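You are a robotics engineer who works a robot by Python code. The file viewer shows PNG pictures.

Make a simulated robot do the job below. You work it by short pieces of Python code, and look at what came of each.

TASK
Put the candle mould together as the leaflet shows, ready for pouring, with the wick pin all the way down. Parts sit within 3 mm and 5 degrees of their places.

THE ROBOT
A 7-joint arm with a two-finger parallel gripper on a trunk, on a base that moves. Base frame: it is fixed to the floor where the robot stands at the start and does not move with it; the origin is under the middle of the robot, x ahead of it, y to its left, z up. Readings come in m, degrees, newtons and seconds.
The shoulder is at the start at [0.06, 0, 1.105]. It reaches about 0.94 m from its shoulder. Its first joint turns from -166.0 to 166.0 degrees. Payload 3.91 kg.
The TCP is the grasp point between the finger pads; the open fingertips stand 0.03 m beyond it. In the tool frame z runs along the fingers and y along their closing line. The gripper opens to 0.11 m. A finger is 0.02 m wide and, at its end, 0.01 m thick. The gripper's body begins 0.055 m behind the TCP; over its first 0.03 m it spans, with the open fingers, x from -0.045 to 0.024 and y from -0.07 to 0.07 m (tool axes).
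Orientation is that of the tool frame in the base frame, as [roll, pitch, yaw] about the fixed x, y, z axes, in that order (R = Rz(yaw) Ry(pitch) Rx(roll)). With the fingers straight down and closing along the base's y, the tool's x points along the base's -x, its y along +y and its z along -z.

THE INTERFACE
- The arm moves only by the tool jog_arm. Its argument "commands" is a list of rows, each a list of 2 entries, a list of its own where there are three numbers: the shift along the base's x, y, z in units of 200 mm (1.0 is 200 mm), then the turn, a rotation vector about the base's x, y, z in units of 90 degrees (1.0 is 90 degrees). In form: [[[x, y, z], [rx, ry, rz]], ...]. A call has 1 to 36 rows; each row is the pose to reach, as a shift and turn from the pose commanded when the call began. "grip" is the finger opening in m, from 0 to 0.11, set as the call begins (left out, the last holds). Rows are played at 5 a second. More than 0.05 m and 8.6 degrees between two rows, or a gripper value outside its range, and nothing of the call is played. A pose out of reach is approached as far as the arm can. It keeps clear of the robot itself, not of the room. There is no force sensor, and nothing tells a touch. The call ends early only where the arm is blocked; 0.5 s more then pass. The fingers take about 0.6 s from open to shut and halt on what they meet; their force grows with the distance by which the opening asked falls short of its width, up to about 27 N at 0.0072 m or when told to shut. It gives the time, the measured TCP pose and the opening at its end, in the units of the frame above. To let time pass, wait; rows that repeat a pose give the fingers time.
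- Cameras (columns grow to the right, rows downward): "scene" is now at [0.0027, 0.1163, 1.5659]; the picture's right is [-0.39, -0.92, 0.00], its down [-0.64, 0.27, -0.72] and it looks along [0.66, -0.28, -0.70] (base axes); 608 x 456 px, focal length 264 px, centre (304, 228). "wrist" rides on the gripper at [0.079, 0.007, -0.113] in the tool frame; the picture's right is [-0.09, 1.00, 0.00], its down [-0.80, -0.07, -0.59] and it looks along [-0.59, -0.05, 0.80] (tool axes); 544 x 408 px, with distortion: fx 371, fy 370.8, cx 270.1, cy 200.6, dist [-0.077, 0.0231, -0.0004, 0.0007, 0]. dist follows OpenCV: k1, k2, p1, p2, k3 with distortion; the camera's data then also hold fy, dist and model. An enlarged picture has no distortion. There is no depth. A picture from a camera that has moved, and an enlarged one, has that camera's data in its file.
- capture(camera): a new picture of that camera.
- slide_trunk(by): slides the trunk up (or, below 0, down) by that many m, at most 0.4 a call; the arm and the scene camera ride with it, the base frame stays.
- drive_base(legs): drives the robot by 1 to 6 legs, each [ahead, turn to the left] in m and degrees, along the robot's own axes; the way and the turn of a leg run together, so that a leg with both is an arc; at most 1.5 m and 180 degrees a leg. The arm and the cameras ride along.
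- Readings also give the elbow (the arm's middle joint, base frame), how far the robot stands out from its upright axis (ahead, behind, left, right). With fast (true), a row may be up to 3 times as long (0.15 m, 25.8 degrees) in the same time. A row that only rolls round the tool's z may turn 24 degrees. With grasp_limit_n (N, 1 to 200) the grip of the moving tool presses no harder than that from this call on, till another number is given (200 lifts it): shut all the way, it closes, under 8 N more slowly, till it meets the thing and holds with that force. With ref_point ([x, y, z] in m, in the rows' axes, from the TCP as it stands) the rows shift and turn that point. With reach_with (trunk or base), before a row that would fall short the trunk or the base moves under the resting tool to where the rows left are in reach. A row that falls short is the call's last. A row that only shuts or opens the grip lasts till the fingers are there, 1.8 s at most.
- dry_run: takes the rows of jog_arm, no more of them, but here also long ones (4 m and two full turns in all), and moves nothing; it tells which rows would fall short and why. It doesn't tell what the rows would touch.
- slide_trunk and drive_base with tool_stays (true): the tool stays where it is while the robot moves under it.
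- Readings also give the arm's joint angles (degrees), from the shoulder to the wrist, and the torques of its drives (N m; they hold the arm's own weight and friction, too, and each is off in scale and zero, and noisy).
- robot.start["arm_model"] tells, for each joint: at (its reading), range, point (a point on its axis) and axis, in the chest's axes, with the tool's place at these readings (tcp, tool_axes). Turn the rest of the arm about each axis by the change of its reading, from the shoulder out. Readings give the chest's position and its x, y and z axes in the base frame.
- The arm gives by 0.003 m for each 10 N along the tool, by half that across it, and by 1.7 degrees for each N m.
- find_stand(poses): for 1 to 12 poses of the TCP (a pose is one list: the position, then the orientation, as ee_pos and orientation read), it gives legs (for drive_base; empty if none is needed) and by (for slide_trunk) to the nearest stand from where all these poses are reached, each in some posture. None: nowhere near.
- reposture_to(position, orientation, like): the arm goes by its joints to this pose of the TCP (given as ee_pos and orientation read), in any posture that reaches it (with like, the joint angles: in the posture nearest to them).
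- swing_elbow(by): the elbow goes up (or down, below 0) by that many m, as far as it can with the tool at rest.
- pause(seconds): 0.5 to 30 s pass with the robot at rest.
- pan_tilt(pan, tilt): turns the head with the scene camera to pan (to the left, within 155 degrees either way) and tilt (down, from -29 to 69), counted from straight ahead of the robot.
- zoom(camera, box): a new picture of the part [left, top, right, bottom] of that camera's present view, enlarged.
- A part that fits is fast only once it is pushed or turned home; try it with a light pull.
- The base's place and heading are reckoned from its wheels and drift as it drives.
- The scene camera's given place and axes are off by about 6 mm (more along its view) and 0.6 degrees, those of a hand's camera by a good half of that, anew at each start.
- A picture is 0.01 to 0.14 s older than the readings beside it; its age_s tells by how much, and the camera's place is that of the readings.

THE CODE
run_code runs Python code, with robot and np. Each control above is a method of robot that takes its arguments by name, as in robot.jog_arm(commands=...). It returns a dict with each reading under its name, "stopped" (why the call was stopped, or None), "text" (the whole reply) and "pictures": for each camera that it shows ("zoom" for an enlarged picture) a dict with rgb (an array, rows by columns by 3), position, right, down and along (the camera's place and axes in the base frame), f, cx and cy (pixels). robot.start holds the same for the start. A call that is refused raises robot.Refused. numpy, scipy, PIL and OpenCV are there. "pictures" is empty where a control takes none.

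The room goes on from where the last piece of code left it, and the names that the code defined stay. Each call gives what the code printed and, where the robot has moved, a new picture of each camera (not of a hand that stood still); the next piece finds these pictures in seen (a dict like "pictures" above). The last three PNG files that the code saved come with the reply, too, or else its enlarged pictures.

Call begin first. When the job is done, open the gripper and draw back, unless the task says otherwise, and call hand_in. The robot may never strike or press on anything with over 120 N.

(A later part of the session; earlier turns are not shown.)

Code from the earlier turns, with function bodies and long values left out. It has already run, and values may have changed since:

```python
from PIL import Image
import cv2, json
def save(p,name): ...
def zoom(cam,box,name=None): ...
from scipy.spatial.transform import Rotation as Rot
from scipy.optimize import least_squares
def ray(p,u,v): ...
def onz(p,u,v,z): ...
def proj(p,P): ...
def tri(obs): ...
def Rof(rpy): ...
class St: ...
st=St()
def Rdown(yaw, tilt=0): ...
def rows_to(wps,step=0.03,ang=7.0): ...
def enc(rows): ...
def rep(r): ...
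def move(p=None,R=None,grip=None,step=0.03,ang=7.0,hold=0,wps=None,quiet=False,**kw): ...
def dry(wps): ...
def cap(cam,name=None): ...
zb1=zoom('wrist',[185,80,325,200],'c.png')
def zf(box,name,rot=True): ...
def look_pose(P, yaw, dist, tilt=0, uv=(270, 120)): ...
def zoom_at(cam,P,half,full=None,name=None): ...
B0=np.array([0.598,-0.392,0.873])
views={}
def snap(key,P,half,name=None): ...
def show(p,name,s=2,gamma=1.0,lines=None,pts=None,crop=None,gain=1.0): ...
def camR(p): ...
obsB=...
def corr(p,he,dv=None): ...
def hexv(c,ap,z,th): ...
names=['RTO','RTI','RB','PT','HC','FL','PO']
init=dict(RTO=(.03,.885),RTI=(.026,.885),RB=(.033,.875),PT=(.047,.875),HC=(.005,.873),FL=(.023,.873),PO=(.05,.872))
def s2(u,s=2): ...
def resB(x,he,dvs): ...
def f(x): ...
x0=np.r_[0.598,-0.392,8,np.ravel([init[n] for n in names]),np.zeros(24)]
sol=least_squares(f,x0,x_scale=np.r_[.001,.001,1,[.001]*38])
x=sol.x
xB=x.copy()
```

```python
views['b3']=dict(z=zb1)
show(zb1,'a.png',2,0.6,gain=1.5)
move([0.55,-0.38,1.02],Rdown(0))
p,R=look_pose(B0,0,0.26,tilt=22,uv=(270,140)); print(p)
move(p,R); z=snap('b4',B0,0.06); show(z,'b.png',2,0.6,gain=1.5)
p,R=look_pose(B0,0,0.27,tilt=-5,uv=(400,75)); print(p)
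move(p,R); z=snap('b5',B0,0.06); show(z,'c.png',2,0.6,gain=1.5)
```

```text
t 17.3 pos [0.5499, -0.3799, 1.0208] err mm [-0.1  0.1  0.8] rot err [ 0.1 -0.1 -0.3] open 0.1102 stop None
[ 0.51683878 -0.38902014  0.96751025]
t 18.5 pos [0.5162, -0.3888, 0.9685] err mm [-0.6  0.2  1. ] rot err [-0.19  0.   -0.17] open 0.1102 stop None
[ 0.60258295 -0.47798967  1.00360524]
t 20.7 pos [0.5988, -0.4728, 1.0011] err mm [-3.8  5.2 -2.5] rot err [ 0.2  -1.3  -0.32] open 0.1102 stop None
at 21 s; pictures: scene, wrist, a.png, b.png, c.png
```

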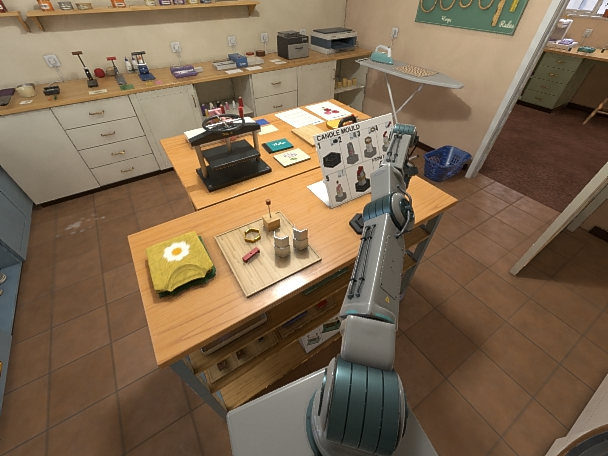

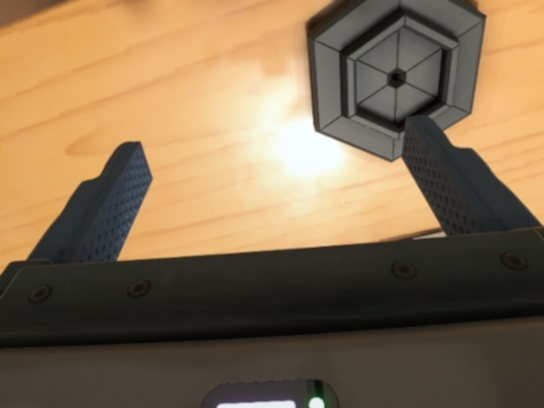

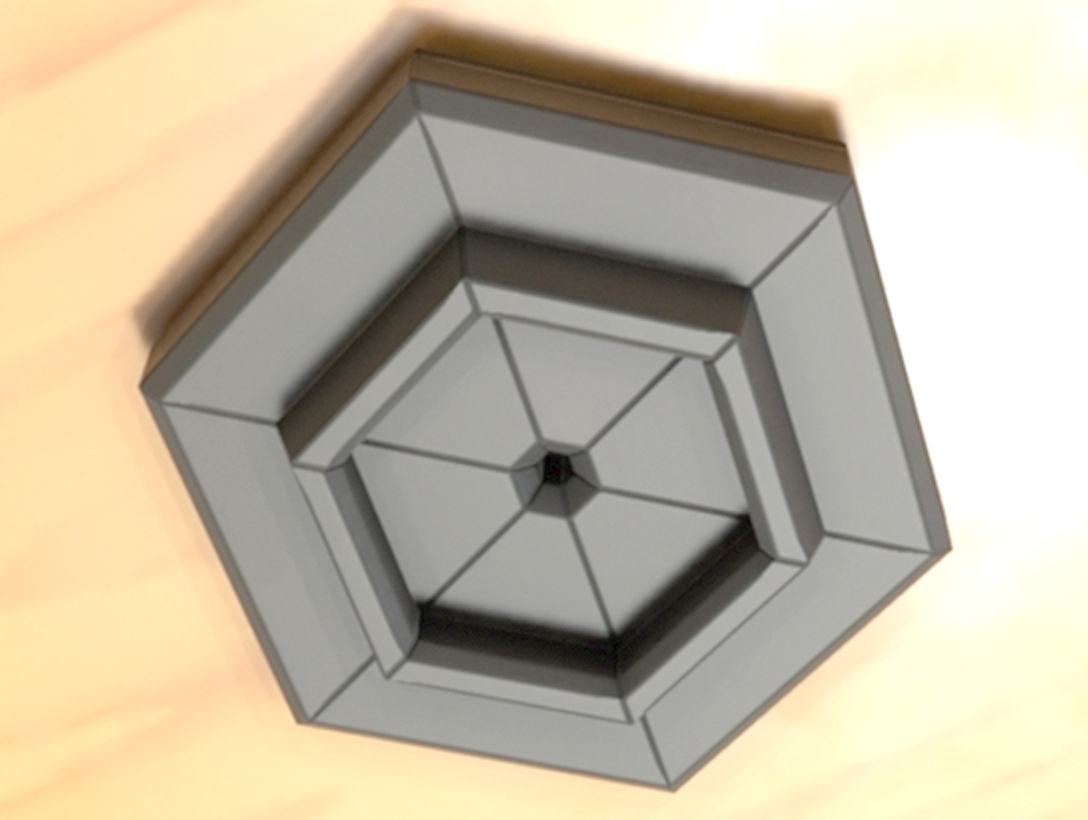

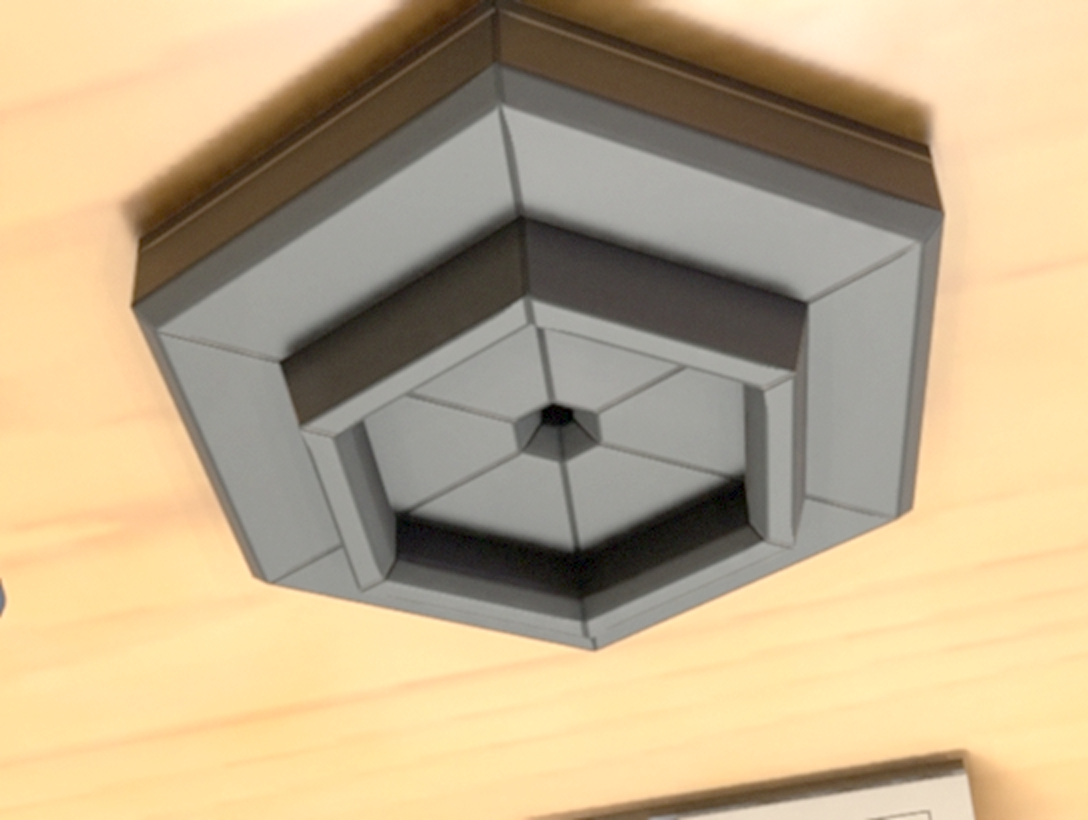

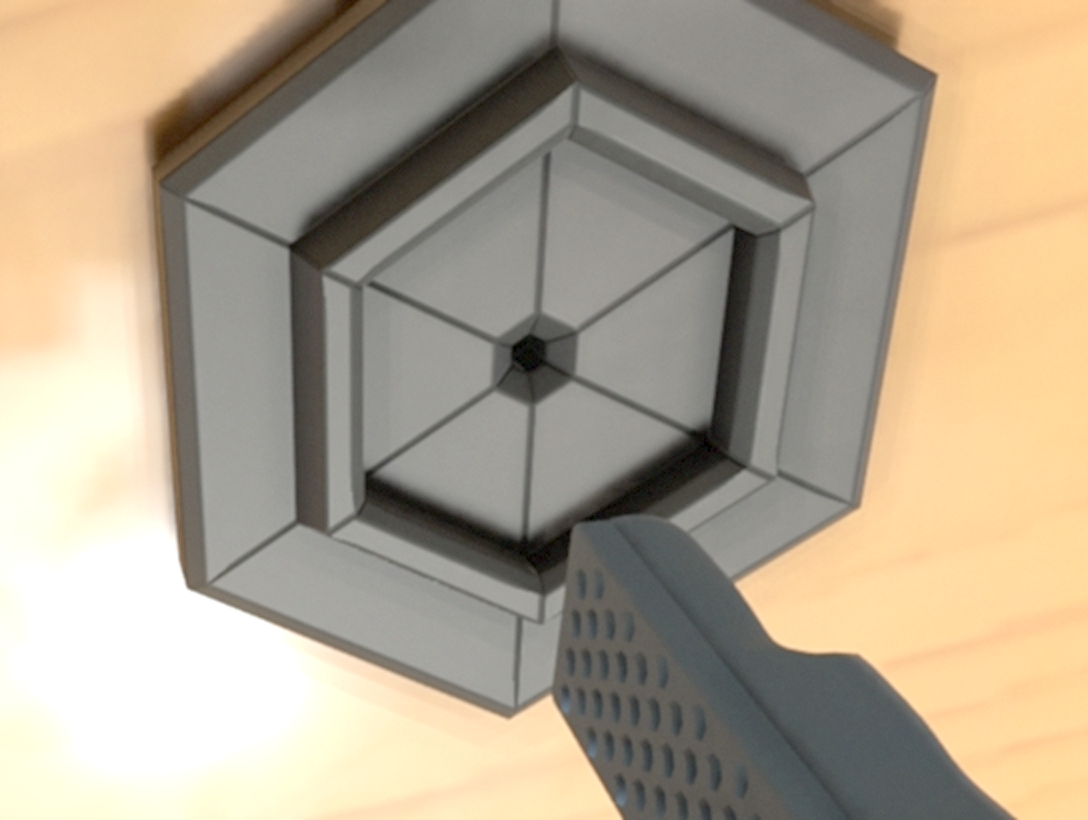

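```python
obsB['b3']=dict(RTO=[(466,279),(738,334),(808,565),(631,722),(388,678),(291,462)],RTI=[(477,311),(712,359),(775,559),(621,697),(411,657),(331,469)],RB=[(462,227),(752,290),(824,533),(279,424)],PT=[(420,111),(836,206),(930,552),(671,786),(309,719),(162,404)],HC=[(547,440),(585,447),(598,488),(568,518),(527,509),(514,471)],PO=[(412,80),(853,178),(951,548),(139,385)],BO=[(415,50),(846,144)])
obsB['b4']=dict(RTO=[(527,296),(797,372),(794,547),(359,590),(301,428)],RTI=[(531,321),(764,388),(765,541),(586,621),(386,577),(334,435)],RB=[(523,216),(807,303),(281,362)],PT=[(501,105),(921,243),(898,515),(272,582),(159,334)],HC=[(598,412),(601,444),(562,461),(521,453),(514,422)],PO=[(497,64),(943,211),(913,508),(254,574),(132,303)],BO=[(929,146),(139,239)])
obsB['b5']=dict(RTO=[(578,82),(813,204),(776,477),(540,622),(331,534),(323,270)],RTI=[(573,127),(778,231),(743,467),(541,592),(359,511),(358,286)],RB=[(555,48),(805,176),(298,522),(292,247)],PT=[(919,94),(853,503),(516,704),(208,583),(186,199)],HC=[(539,312),(577,331),(573,376),(531,404),(495,387),(497,343)],PO=[(936,74),(510,716),(188,586),(160,185)])
names=['RTO','RTI','RB','PT','HC','FL','PO','BO']
def resB(x,he,dvs):
    c=x[:2];th=x[2];out=[]
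    for vk,o in obsB.items():
        q=corr(views[vk]['z'],he,dvs[vk])
        for i,n in enumerate(names):
            uv=proj(q,hexv(c,x[3+2*i],x[4+2*i],th))
            for u in o.get(n,[]):
                d=uv-s2(u); out+=list(d[np.argmin((d**2).sum(1))]/0.8)
    return out
def f(x):
    he=x[19:25]; dvs={k:x[25+6*i:31+6*i] for i,k in enumerate(obsB)}
    out=resB(x,he,dvs)
    out+=list(he/np.array([.002]*3+[.004]*3))
    for k in dvs: out+=list(dvs[k]/np.array([.0005]*3+[.0015]*3))
    out+=[(x[12]-x[14])/1e-4,(x[8]-x[10])/1e-4]
    return np.array(out)
x0=np.r_[xB[:17],.0566,.857,xB[17:23],np.zeros(36)]
sol=least_squares(f,x0,x_scale=np.r_[.001,.001,1,[.001]*58]); x=sol.x; xB2=x.copy()
print('rms',np.sqrt(np.mean(sol.fun**2)),x[:3]); 
for i,n in enumerate(names): print(n,(x[3+2*i:5+2*i]*1000).round(2))
print((x[19:].reshape(-1,6)*1000).round(2))
print((np.sqrt(np.diag(np.linalg.inv(sol.jac.T@sol.jac)))[:25]*1000).round(2))
HE=x[19:25].copy()
r=move([0.52,-0.30,1.08],Rdown(0)); print(r['text'])
```

```text
rms 0.9587939601968182 [ 0.59969106 -0.39209369  1.90863859]
RTO [ 33.63 887.16]
RTI [ 29.23 887.17]
RB [ 36.55 876.42]
PT [ 51.45 876.36]
HC [  5.92 876.36]
FL [ 27.17 876.46]
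PO [ 54.57 873.08]
BO [ 54.69 860.53]
[[-3.05  2.16  2.52  2.61  5.83  6.  ]
 [ 0.05 -0.26  0.31  1.21  1.49 -0.56]
 [-0.35  0.41 -0.38 -0.26  0.66 -0.55]
 [ 0.15 -0.18  0.79  0.31 -0.18  0.6 ]
 [-0.3   0.06 -0.16  0.42 -0.53 -0.56]
 [ 0.09 -0.16  0.27 -0.26 -0.68  0.53]
 [ 0.16  0.27 -0.67 -1.05  0.06  1.38]]
[3.6000e-01 3.6000e-01 1.6806e+02 1.2000e-01 1.2800e+00 1.0000e-01
 1.2800e+00 1.3000e-01 1.2800e+00 1.7000e-01 1.2800e+00 4.0000e-02
 1.2800e+00 1.4000e-01 1.2900e+00 1.8000e-01 1.2800e+00 2.0000e-01
 1.3100e+00 5.1000e-01 8.8000e-01 1.1800e+00 1.3600e+00 2.0600e+00
 2.3400e+00]
t 23.4 pos [0.5161, -0.2942, 1.0793] err mm [-3.9  5.8 -0.7] rot err [-0.1 -1.3 -0.1] open 0.1102 stop None
time_s: 23.4
ee_pos: [0.5161, -0.2942, 1.0793]
orientation: [-179.9, 1.3, 179.9]
opening: 0.1102
joint angles: [-0.6, 37.0, -50.0, 90.7, 31.3, 65.9, -56.4]
joint torques: [-0.34, -15.42, -3.56, -5.94, -0.12, 0.2, 0.1]
elbow: [0.3074, -0.0283, 1.3921]
joints allow a turn about the tool's z of: [250.0, -130.0]
trunk travel left (down, up): [-0.55, 0.06]
robot x, y, heading: [-0.0001, 0.0001, -0.1]
stands out: [0.567, 0.25, 0.258, 0.363]
chest position: [-0.0001, -0.0003, 1.1038]
chest axes: [[1.0, 0.0, -0.0003], [0.0, 1.0, 0.0001], [0.0003, -0.0001, 1.0]]
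head pan, tilt: [-23.0, 44.3]
at 23 s; pictures: scene, wrist
```

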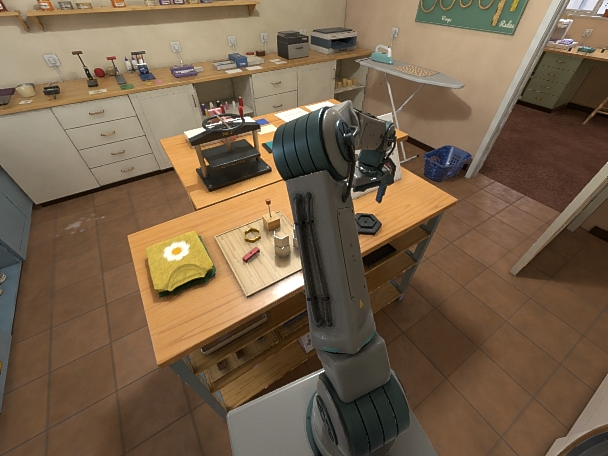

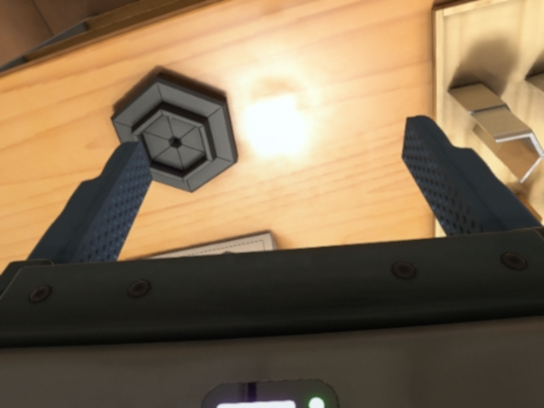

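```python
errs=[]
def rep(r):
    e=np.array(r['ee_pos'])-st.p
    a=np.degrees((Rof(r['orientation'])*st.R.inv()).as_rotvec())
    errs.append(np.r_[e*1000,a])
    print('t',r['time_s'],'pos',r['ee_pos'],'err mm',(e*1000).round(1),'rot err',a.round(2),'open',r['opening'],'stop',r['stopped'])
def resync(e):
    st.p=st.p+np.array(e[:3])/1000; st.R=Rot.from_rotvec(np.radians(e[3:]))*st.R; errs.clear()
resync([-3.9,5.5,-1.4,0.0,-1.3,-0.2])
SH=np.array([0.585,-0.08,0.92])
move([0.55,-0.15,1.06],Rdown(0))
p,R=look_pose(SH,0,0.24,tilt=0,uv=(270,120)); print(p)
move(p,R); z=snap('s0',SH,0.065); show(z,'a.png',2)
p,R=look_pose(SH,-75,0.25,tilt=0,uv=(270,120)); print(p)
move(p,R); z=snap('s1',SH,0.075); show(z,'b.png',2)
p,R=look_pose(SH,75,0.25,tilt=0,uv=(270,120)); print(p)
move(p,R); z=snap('s2',SH,0.075); show(z,'c.png',2)
```

```text
t 24.8 pos [0.5492, -0.1504, 1.0601] err mm [-0.8 -0.4  0.1] rot err [ 0.1 -0.2  0. ] open 0.1102 stop None
[ 0.56552287 -0.07876655  1.02571092]
t 25.8 pos [0.5644, -0.0805, 1.0256] err mm [-1.1 -1.7 -0.1] rot err [ 0.1 -0.2  0. ] open 0.1102 stop None
[ 0.58041975 -0.0568151   1.03482387]
t 28.9 pos [0.5794, -0.0579, 1.0358] err mm [-1.  -1.1  1. ] rot err [-0.12  0.07 -0.1 ] open 0.1102 stop None
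[ 0.57737417 -0.10236884  1.03482387]
t 34.2 pos [0.5776, -0.1023, 1.034] err mm [ 0.2  0.1 -0.8] rot err [ 0.03  0.1  -0.  ] open 0.1102 stop None
at 35 s; pictures: scene, wrist, a.png, b.png, c.png
```

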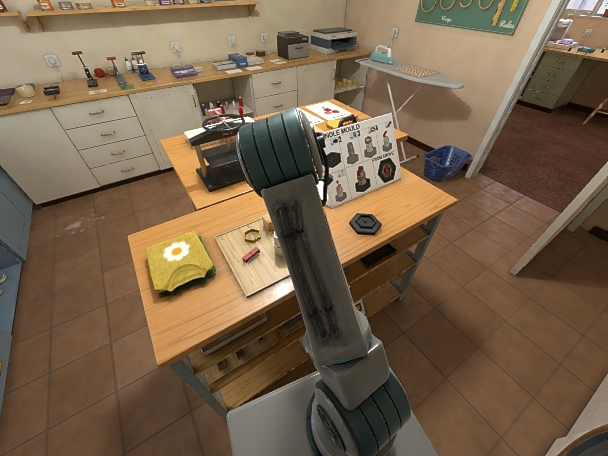

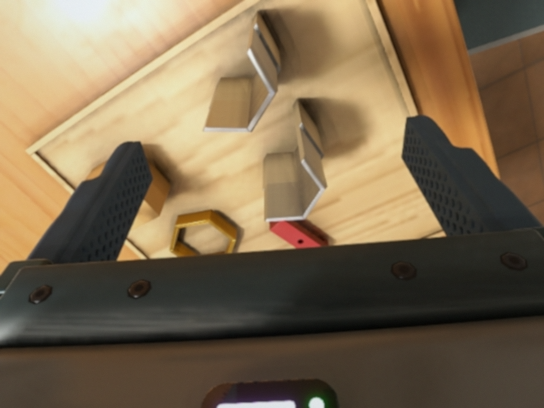

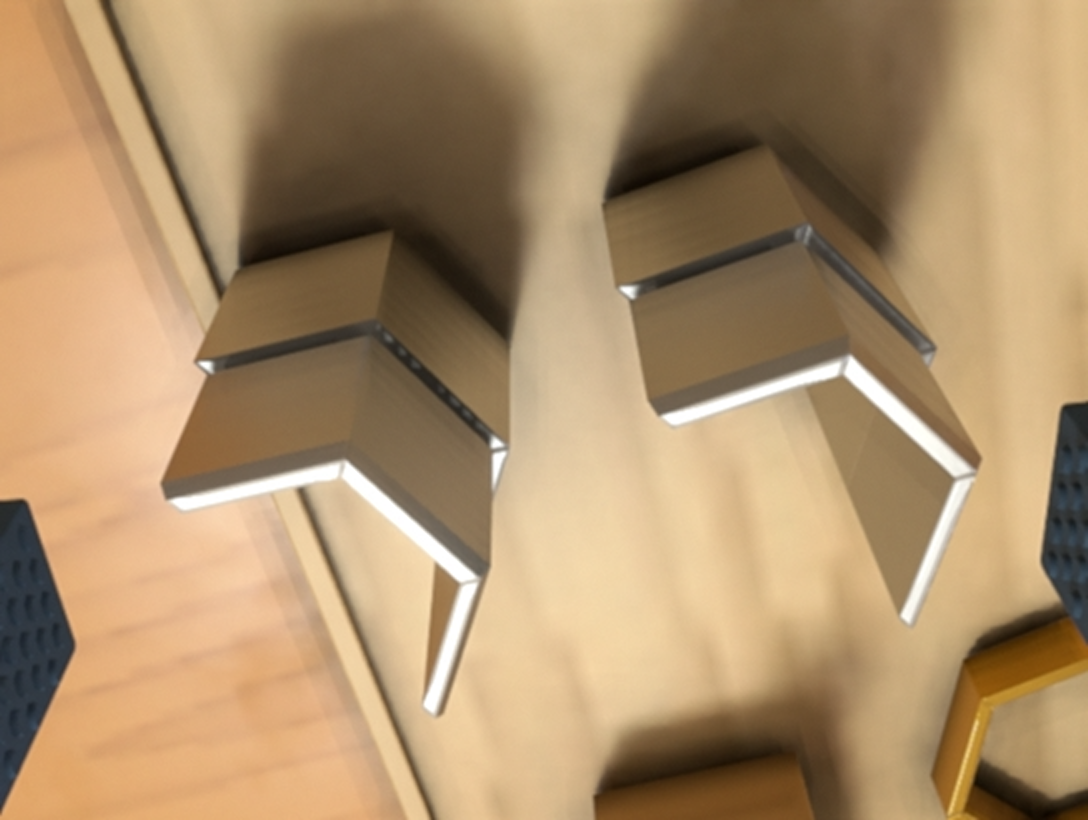

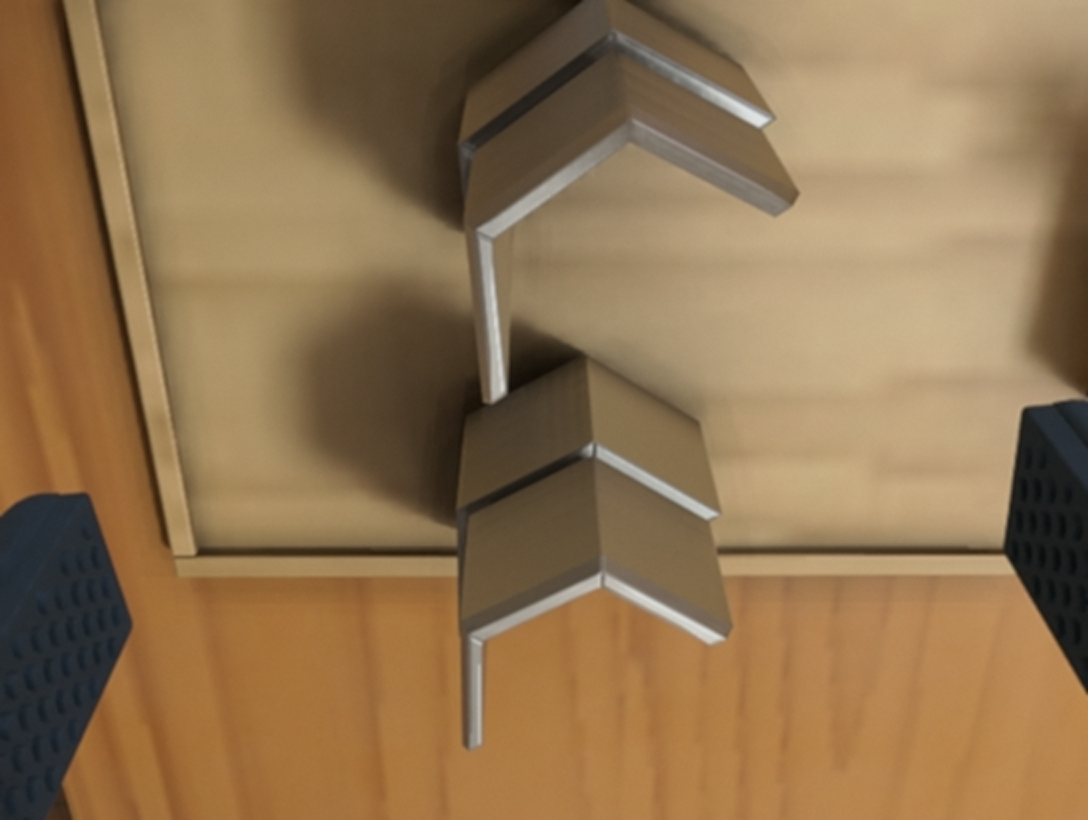

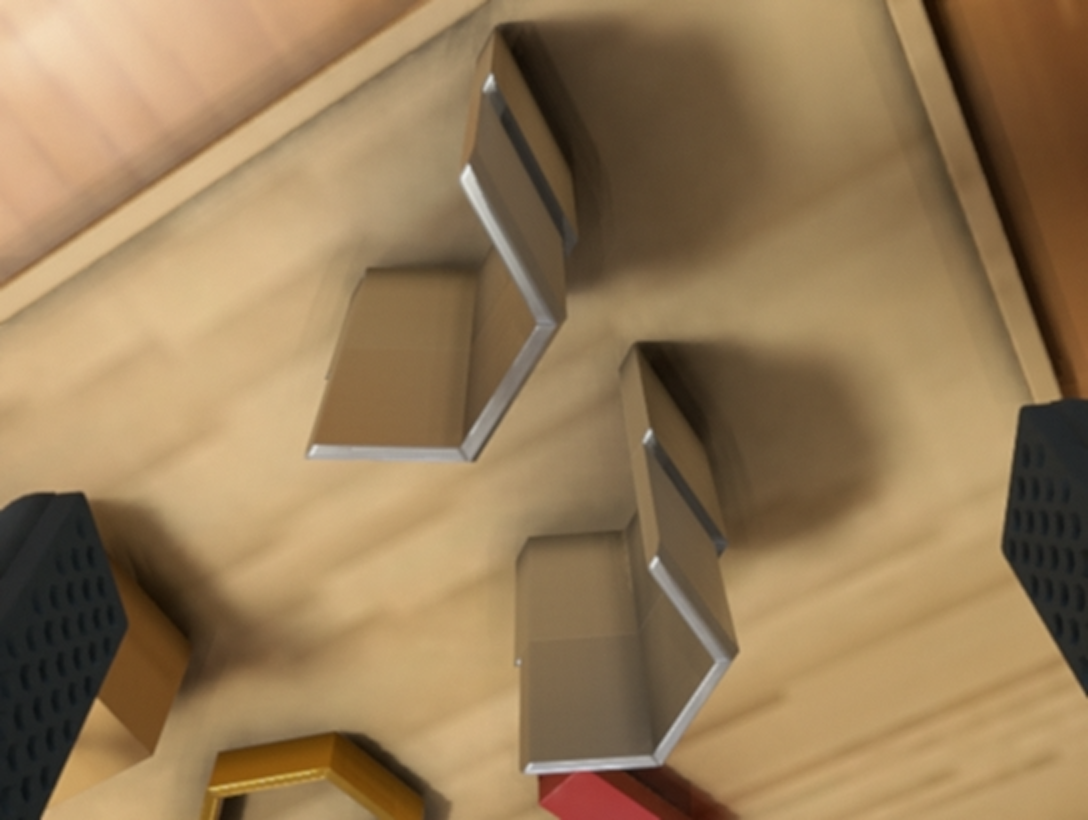

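```python
obsS={'s0':{'A':dict(TI=[(183,510),(341,477),(463,583),(424,708)],TO=[(168,500),(344,461),(480,580),(438,716)],CO=[(163,486),(347,444),(489,568)],LO=[(196,361),(378,320),(509,446)],BO=[(238,267),(391,231),(510,341)]),
 'B':dict(TI=[(674,426),(844,374),(958,479),(901,617)],TO=[(660,416),(848,357),(977,474),(912,625)],CO=[(650,402),(848,338),(981,461)],LO=[(618,288),(807,225),(936,349)],BO=[(603,204),(766,145)])},
's1':{'A':dict(TI=[(481,745),(483,643),(603,587),(714,644)],TO=[(468,748),(470,636),(603,573),(726,638)],CO=[(602,556),(732,626)],LO=[(457,513),(595,443),(720,514)],BO=[(467,416),(587,355),(699,421)]),
 'B':dict(TI=[(503,399),(493,238),(633,141),(777,215)],TO=[(486,403),(477,232),(633,122),(791,207)],CO=[(799,194)],LO=[(459,147),(613,32),(775,118)],BO=[(738,63)])},
's2':{'A':dict(TI=[(461,179),(538,322),(462,447),(315,445)],TO=[(468,166),(556,323),(473,460),(307,457)],BI=[(367,268),(478,268)],BO=[(497,27)]),
 'B':dict(TI=[(649,568),(718,659),(652,757),(531,761)],TO=[(656,557),(733,658),(660,767),(526,772)],BI=[(527,538),(623,530)],BO=[(637,343)])}}
C=lambda k:corr(views[k]['z'],HE)
print(tri([(C('s0'),*s2((341,477))),(C('s1'),*s2((483,643))),(C('s2'),*s2((538,322)))]))
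tp=lambda k,u:onz(C(k),*s2(u),0.95)
init={}
for s in 'AB':
    T=[tp('s0',u) for u in obsS['s0'][s]['TI']]; c=(T[0]+T[3])/2; m=(T[1]+T[2])/2-c
    init[s]=[c[0],c[1],np.degrees(np.arctan2(m[1],m[0]))]; print(init[s],np.linalg.norm(m))
def halfv(c,ap,z,th):
    a=np.radians(th+np.array([-90,-30,30,90])); r=ap/np.cos(np.pi/6)
    return np.stack([c[0]+r*np.cos(a),c[1]+r*np.sin(a),np.full(4,z)],1)
sn=['TI','TO','CO','LO','BO','BI']
def resS(x,he,dvs):
    out=[]
    for vk,oo in obsS.items():
        q=corr(views[vk]['z'],he,dvs[vk])
        for j,s in enumerate('AB'):
            for i,n in enumerate(sn):
                uv=proj(q,halfv(x[3*j:3*j+2],x[6+2*i],x[7+2*i],x[3*j+2]))
                for u in oo[s].get(n,[]):
                    d=uv-s2(u); out+=list(d[np.argmin((d**2).sum(1))]/0.9)
    out+=[(x[7]-x[9])/1e-4,(x[15]-x[17])/1e-4]
    return out
keys=list(obsB)+list(obsS)
def f(x):
    xb=x[:19];xs=x[19:37];he=x[37:43]; dvs={k:x[43+6*i:49+6*i] for i,k in enumerate(keys)}
    out=resB(xb,he,dvs)+resS(xs,he,dvs)
    out+=list(he/np.array([.002]*3+[.004]*3))
    for k in dvs: out+=list(dvs[k]/np.array([.0005]*3+[.0015]*3))
    out+=[(x[12]-x[14])/1e-4,(x[8]-x[10])/1e-4]
    return np.array(out)
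x0=np.r_[xB2[:19],init['A'],init['B'],.021,.95,.023,.95,.024,.947,.026,.91,.026,.865,.021,.865,xB2[19:],np.zeros(18)]
sc=np.full(len(x0),.001); sc[[2,21,24]]=1
sol=least_squares(f,x0,x_scale=sc,loss='soft_l1'); x=sol.x; xS=x.copy()
print('rms',np.sqrt(np.mean(sol.fun**2)),x[:3],x[19:25]); 
for i,n in enumerate(names): print(n,(x[3+2*i:5+2*i]*1000).round(2))
for i,n in enumerate(sn): print(n,(x[25+2*i:27+2*i]*1000).round(2))
print((x[37:].reshape(-1,6)*1000).round(2))
HE=x[37:43].copy()
print(np.mean(errs,0))
```

```text
(array([ 0.57747889, -0.10952077,  0.95735509]), [array([0.5, 3. ]), array([-0.3, -0.9]), array([ 1.6, -1.8])])
[np.float64(0.602505828736008), np.float64(-0.11950606547507925), np.float64(127.96598289969872)] 0.020796579236460763
[np.float64(0.5942932216091568), np.float64(-0.04575082899308478), np.float64(133.1874001181863)] 0.02080872856460872
rms 0.9412058415790455 [ 0.59966277 -0.39192296  1.88572327] [ 5.99559397e-01 -1.17972774e-01  1.28371997e+02  5.91745240e-01
 -4.63431878e-02  1.34149531e+02]
RTO [ 33.68 886.76]
RTI [ 29.27 886.81]
RB [ 36.57 876.03]
PT [ 51.5  875.98]
HC [  5.94 875.98]
FL [ 27.21 876.03]
PO [ 54.63 872.7 ]
BO [ 54.71 860.1 ]
TI [ 20.54 956.68]
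TO [ 22.7  956.69]
CO [ 24.01 953.99]
LO [ 26.59 914.72]
BO [ 26.63 869.24]
BI [ 20.35 869.24]
[[-2.83  1.73  2.46  1.85  5.54  6.33]
 [-0.05 -0.33  0.33  1.11  0.74 -0.24]
 [-0.3   0.45 -0.38 -0.15  0.2  -0.43]
 [ 0.11 -0.02  0.86  0.14 -0.2   0.34]
 [-0.26 -0.   -0.13  0.53 -0.36 -1.03]
 [ 0.08 -0.17  0.27  0.06 -0.57  0.16]
 [ 0.09  0.29 -0.59 -1.03 -0.04  1.69]
 [ 0.29  0.8  -0.65 -1.22 -0.04 -0.4 ]
 [-0.08 -0.24  0.51 -0.06  0.24  1.25]
 [-0.01 -0.29  0.01  0.73  0.56 -0.22]]
[-0.67919535 -0.78737747  0.03533587  0.02586725 -0.05814745 -0.02493454]
at 35 s; pictures: none, as the robot has not moved
```

```python
resync([-0.6,-0.7,0,0,0,0])
vs=[v for v in views.values() if 'R' in v]
tc=np.array([v['R'].inv().apply(v['full']['position']-v['p']) for v in vs]); print(tc.mean(0),tc.std(0))
Rc=Rot.concatenate([v['R'].inv()*camR(v['full']) for v in vs]); Rcm=Rc.mean(); print(Rcm.as_matrix().T, np.degrees((Rc*Rcm.inv()).as_rotvec()).std(0))
TC=np.array([0.0786,0.0074,-0.1128])
def toolcam(p,he=None):
    q=dict(p); M=Rcm.as_matrix(); q['position']=TC.copy(); q['right'],q['down'],q['along']=M[:,0],M[:,1],M[:,2]
    return corr(q,HE if he is None else he)
def atpose(p,pos,R):
    q=toolcam(p); q['position']=np.array(pos)+R.apply(q['position'])
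    for k in ('right','down','along'): q[k]=R.apply(q[k])
    return q
move([0.56,-0.22,1.04],Rdown(38.4))
def fingerlines(o):
    L=[]
    for s in (1,-1):
        y=s*o/2
        L.append(np.array([[0.01,y,-0.02],[0.01,y,0.03],[-0.01,y,0.03],[-0.01,y,-0.02]]))
        L.append((np.array([[0.01,y,0.03],[0.01,y+s*.01,0.03]]),(255,0,0)))
    return L
zo=zoom('wrist',[340,90,500,210]); show(toolcam(zo),'a.png',2,0.6,lines=fingerlines(0.11))
r=move(grip=0.02,hold=3); z2=zoom('wrist',[180,100,380,250]); show(toolcam(z2),'b.png',2,0.6,lines=fingerlines(r['opening']))
r=move(grip=0.0,hold=3); z3=zoom('wrist',[180,100,380,250]); show(toolcam(z3),'c.png',2,0.6,lines=fingerlines(r['opening']))
```

```text
[ 0.07767132  0.00750205 -0.11258433] [0.00071265 0.00081959 0.00095664]
[[-8.68642332e-02  9.96220057e-01 -4.49988878e-04]
 [-8.01434604e-01 -7.01484322e-02 -5.93954352e-01]
 [-5.91740805e-01 -5.12327527e-02  8.04498617e-01]] [0.08679796 0.10045964 0.08592074]
t 36.3 pos [0.5603, -0.2199, 1.04] err mm [0.3 0.1 0. ] rot err [ 0.34 -0.11 -0.2 ] open 0.1102 stop None
t 37.6 pos [0.5606, -0.2198, 1.0396] err mm [ 0.6  0.2 -0.4] rot err [0.22 0.05 0.2 ] open 0.0204 stop None
t 38.8 pos [0.5608, -0.2198, 1.0403] err mm [0.8 0.2 0.3] rot err [0.22 0.05 0.2 ] open 0.0002 stop None
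at 39 s; pictures: scene, wrist, a.png, b.png, c.png
```

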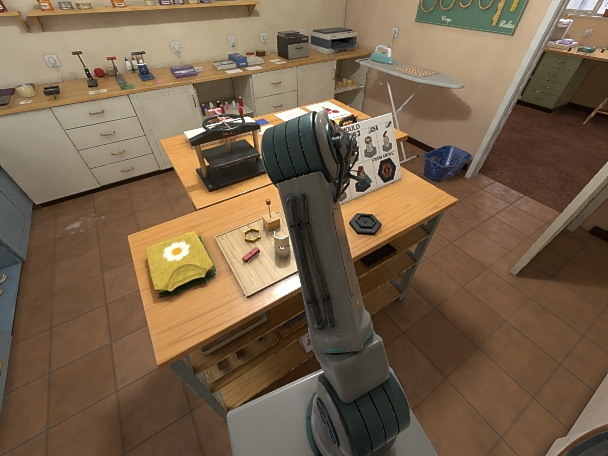

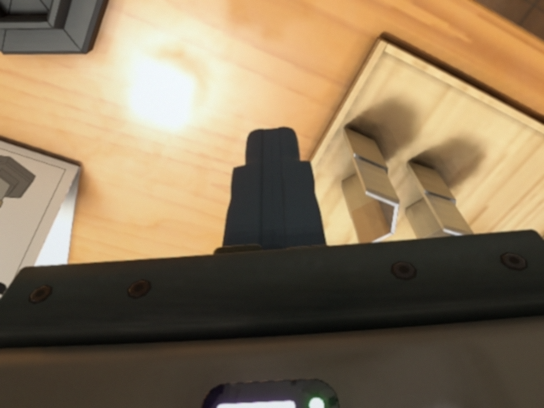

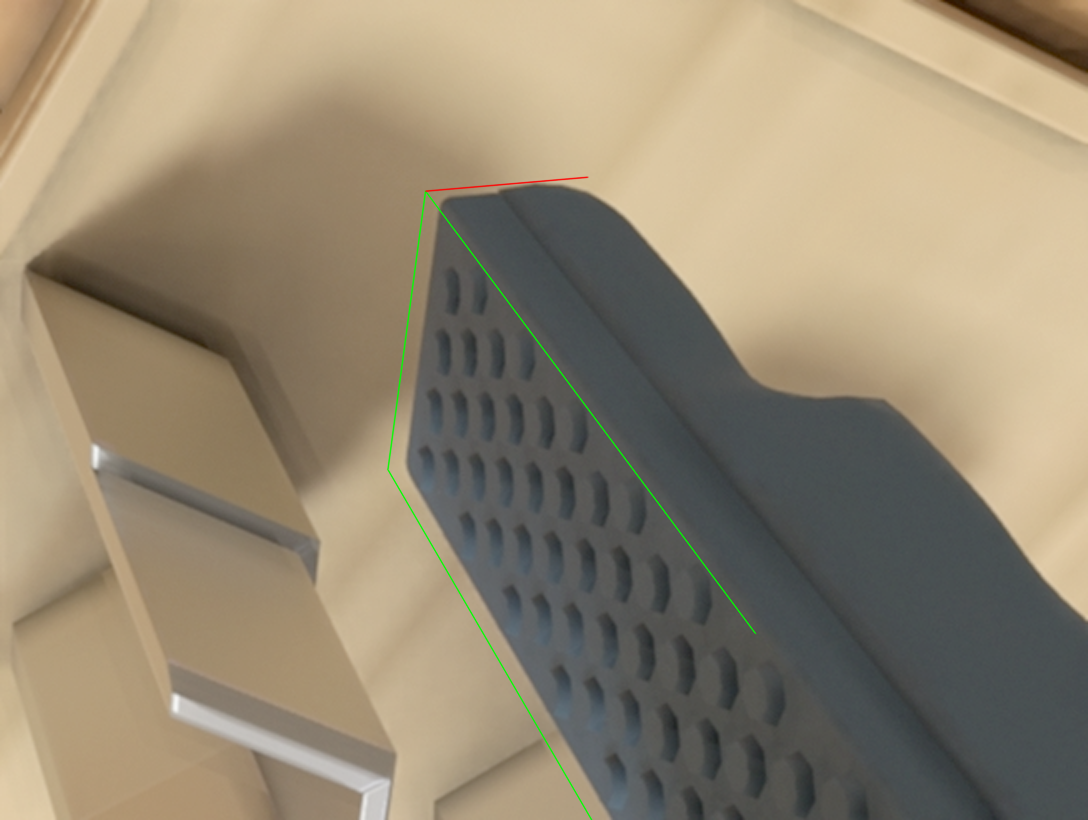

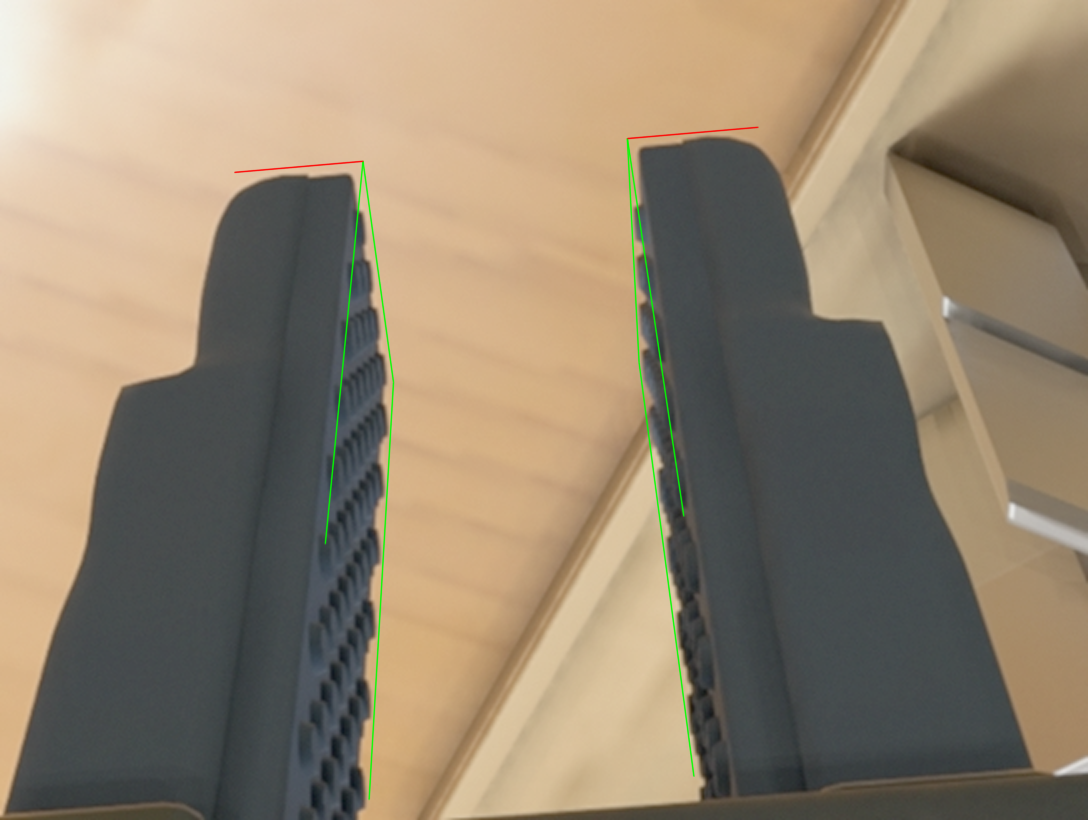

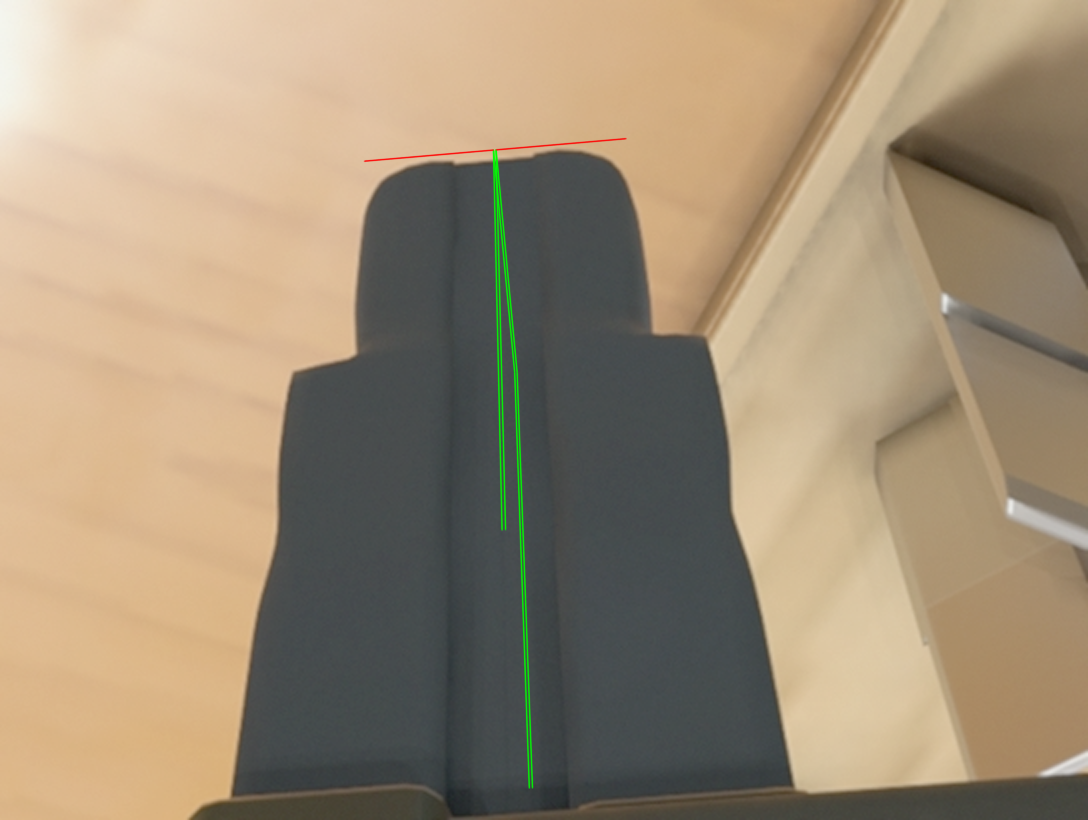

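```python
TC=np.array([0.078,0.0074,-0.1128])
BC=np.array([0.59967,-0.39200]); BTH=1.9; ZF=0.8760; ZR=0.8868
shA=xS[19:22].copy(); shB=xS[22:25].copy()
def nv(a): return np.array([np.cos(np.radians(a)),np.sin(np.radians(a)),0])
SHP=dict(TI=(.0205,.0875),TO=(.0227,.0875),CO=(.024,.0848),LO=(.0266,.0455),BO=(.0266,0),BI=(.0205,0))
def shell_lines(pos,R,col=(0,255,0)):
    # shell frame: origin at hexagon centre on bottom, x along the outward normal of the middle wall
    return [(R.apply(halfv((0,0),a,z,0))+pos,col) for a,z in SHP.values()]
Rz=lambda a:Rot.from_euler('z',a,degrees=True)
def tool_lines(o):
    return [(st.R.apply(L[0] if isinstance(L,tuple) else L)+st.p,(255,0,255)) for L in fingerlines(o)]
gA=np.r_[shA[:2],0.9567+0.008]+0.02225*nv(shA[2]); print(gA)
move(gA+[0,0,0.06],Rdown(shA[2]-90),grip=0.018)
move(gA+[0,0,0.03],step=0.015)
z=snap('gA',np.r_[shA[:2],0.935]+0.01*nv(shA[2]),0.04)
show(atpose(z,st.p,st.R),'a.png',2,lines=shell_lines(np.r_[shA[:2],0.8692],Rz(shA[2])))
show(corr(z,HE),'b.png',2,lines=shell_lines(np.r_[shA[:2],0.8692],Rz(shA[2])))
```

```text
[ 0.58574738 -0.10052884  0.9647    ]
t 40.3 pos [0.5844, -0.1008, 1.0248] err mm [-1.3 -0.3  0.1] rot err [0.22 0.05 0.23] open 0.0182 stop None
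t 41.1 pos [0.5863, -0.1005, 0.9933] err mm [ 0.6  0.  -1.4] rot err [0.22 0.05 0.23] open 0.0182 stop None
at 42 s; pictures: scene, wrist, a.png, b.png
```

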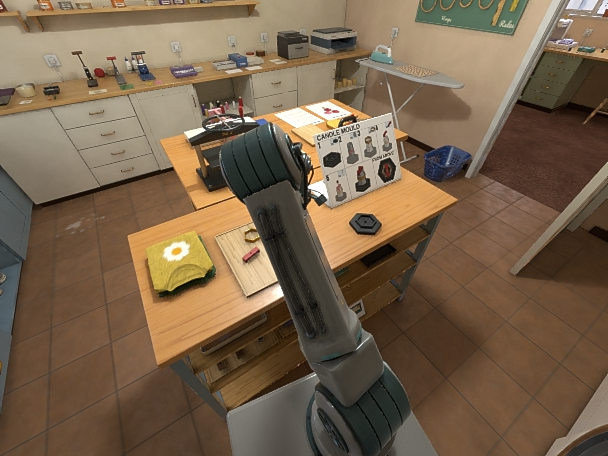

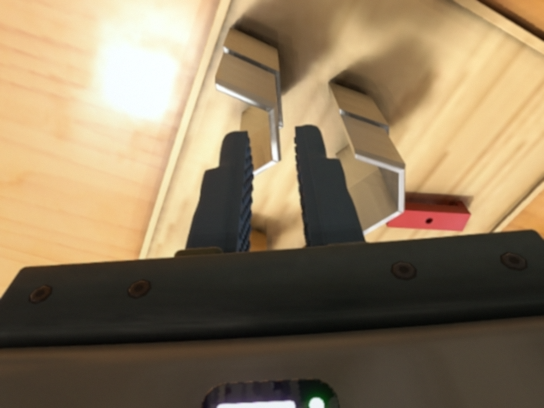

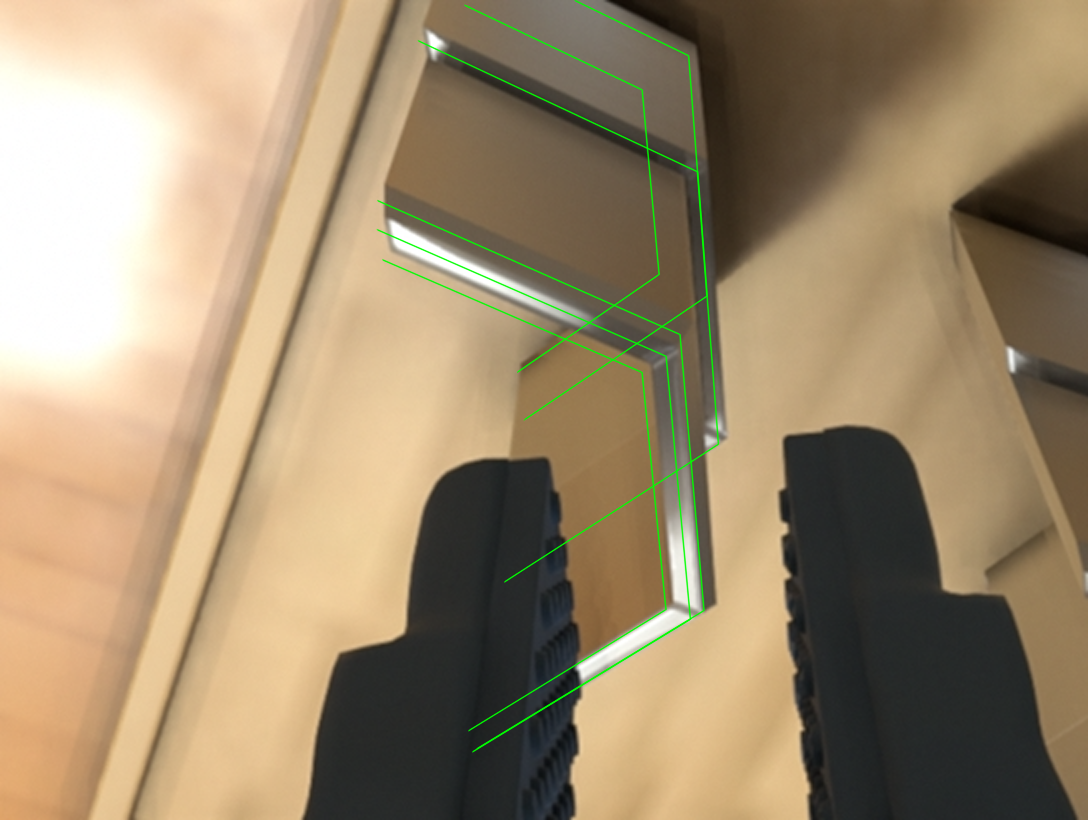

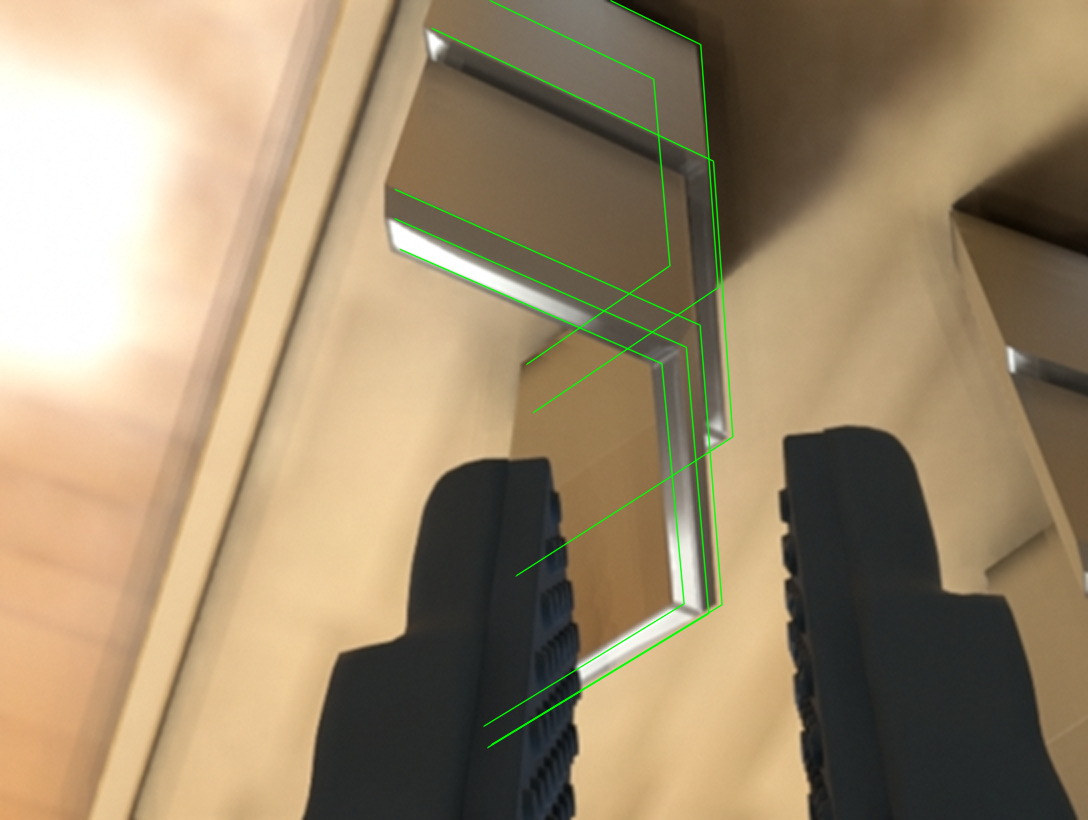

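```python
gA2=gA+st.R.apply([0.0005,0.0006,0])
move(gA2+[0,0,0.03],quiet=True)
move(gA2,step=0.008)
move(grip=0.009,hold=2)
z=zoom('wrist',[170,50,370,200]); show(toolcam(z),'a.png',2)
move(grip=0.0,hold=4)
z=zoom('wrist',[170,50,370,200]); 
# shell in the tool frame (nominal)
Rs=st.R.inv()*Rz(shA[2]); ps=st.R.inv().apply(np.r_[shA[:2],0.8692]-gA); print(ps)
show(toolcam(z),'b.png',2,lines=shell_lines(ps,Rs))
```

```text
t 43.3 pos [0.5862, -0.1011, 0.9657] err mm [ 1.2 -0.7  1. ] rot err [0.3  0.11 0.23] open 0.0182 stop None
t 44.2 pos [0.5862, -0.101, 0.9657] err mm [ 1.2 -0.6  1. ] rot err [0.3  0.11 0.23] open 0.0099 stop None
t 45.6 pos [0.5862, -0.101, 0.9657] err mm [ 1.2 -0.6  1. ] rot err [0.22 0.05 0.23] open 0.0034 stop None
[-3.24189945e-17 -2.22500000e-02  9.55000000e-02]
at 46 s; pictures: scene, wrist, a.png, b.png
```

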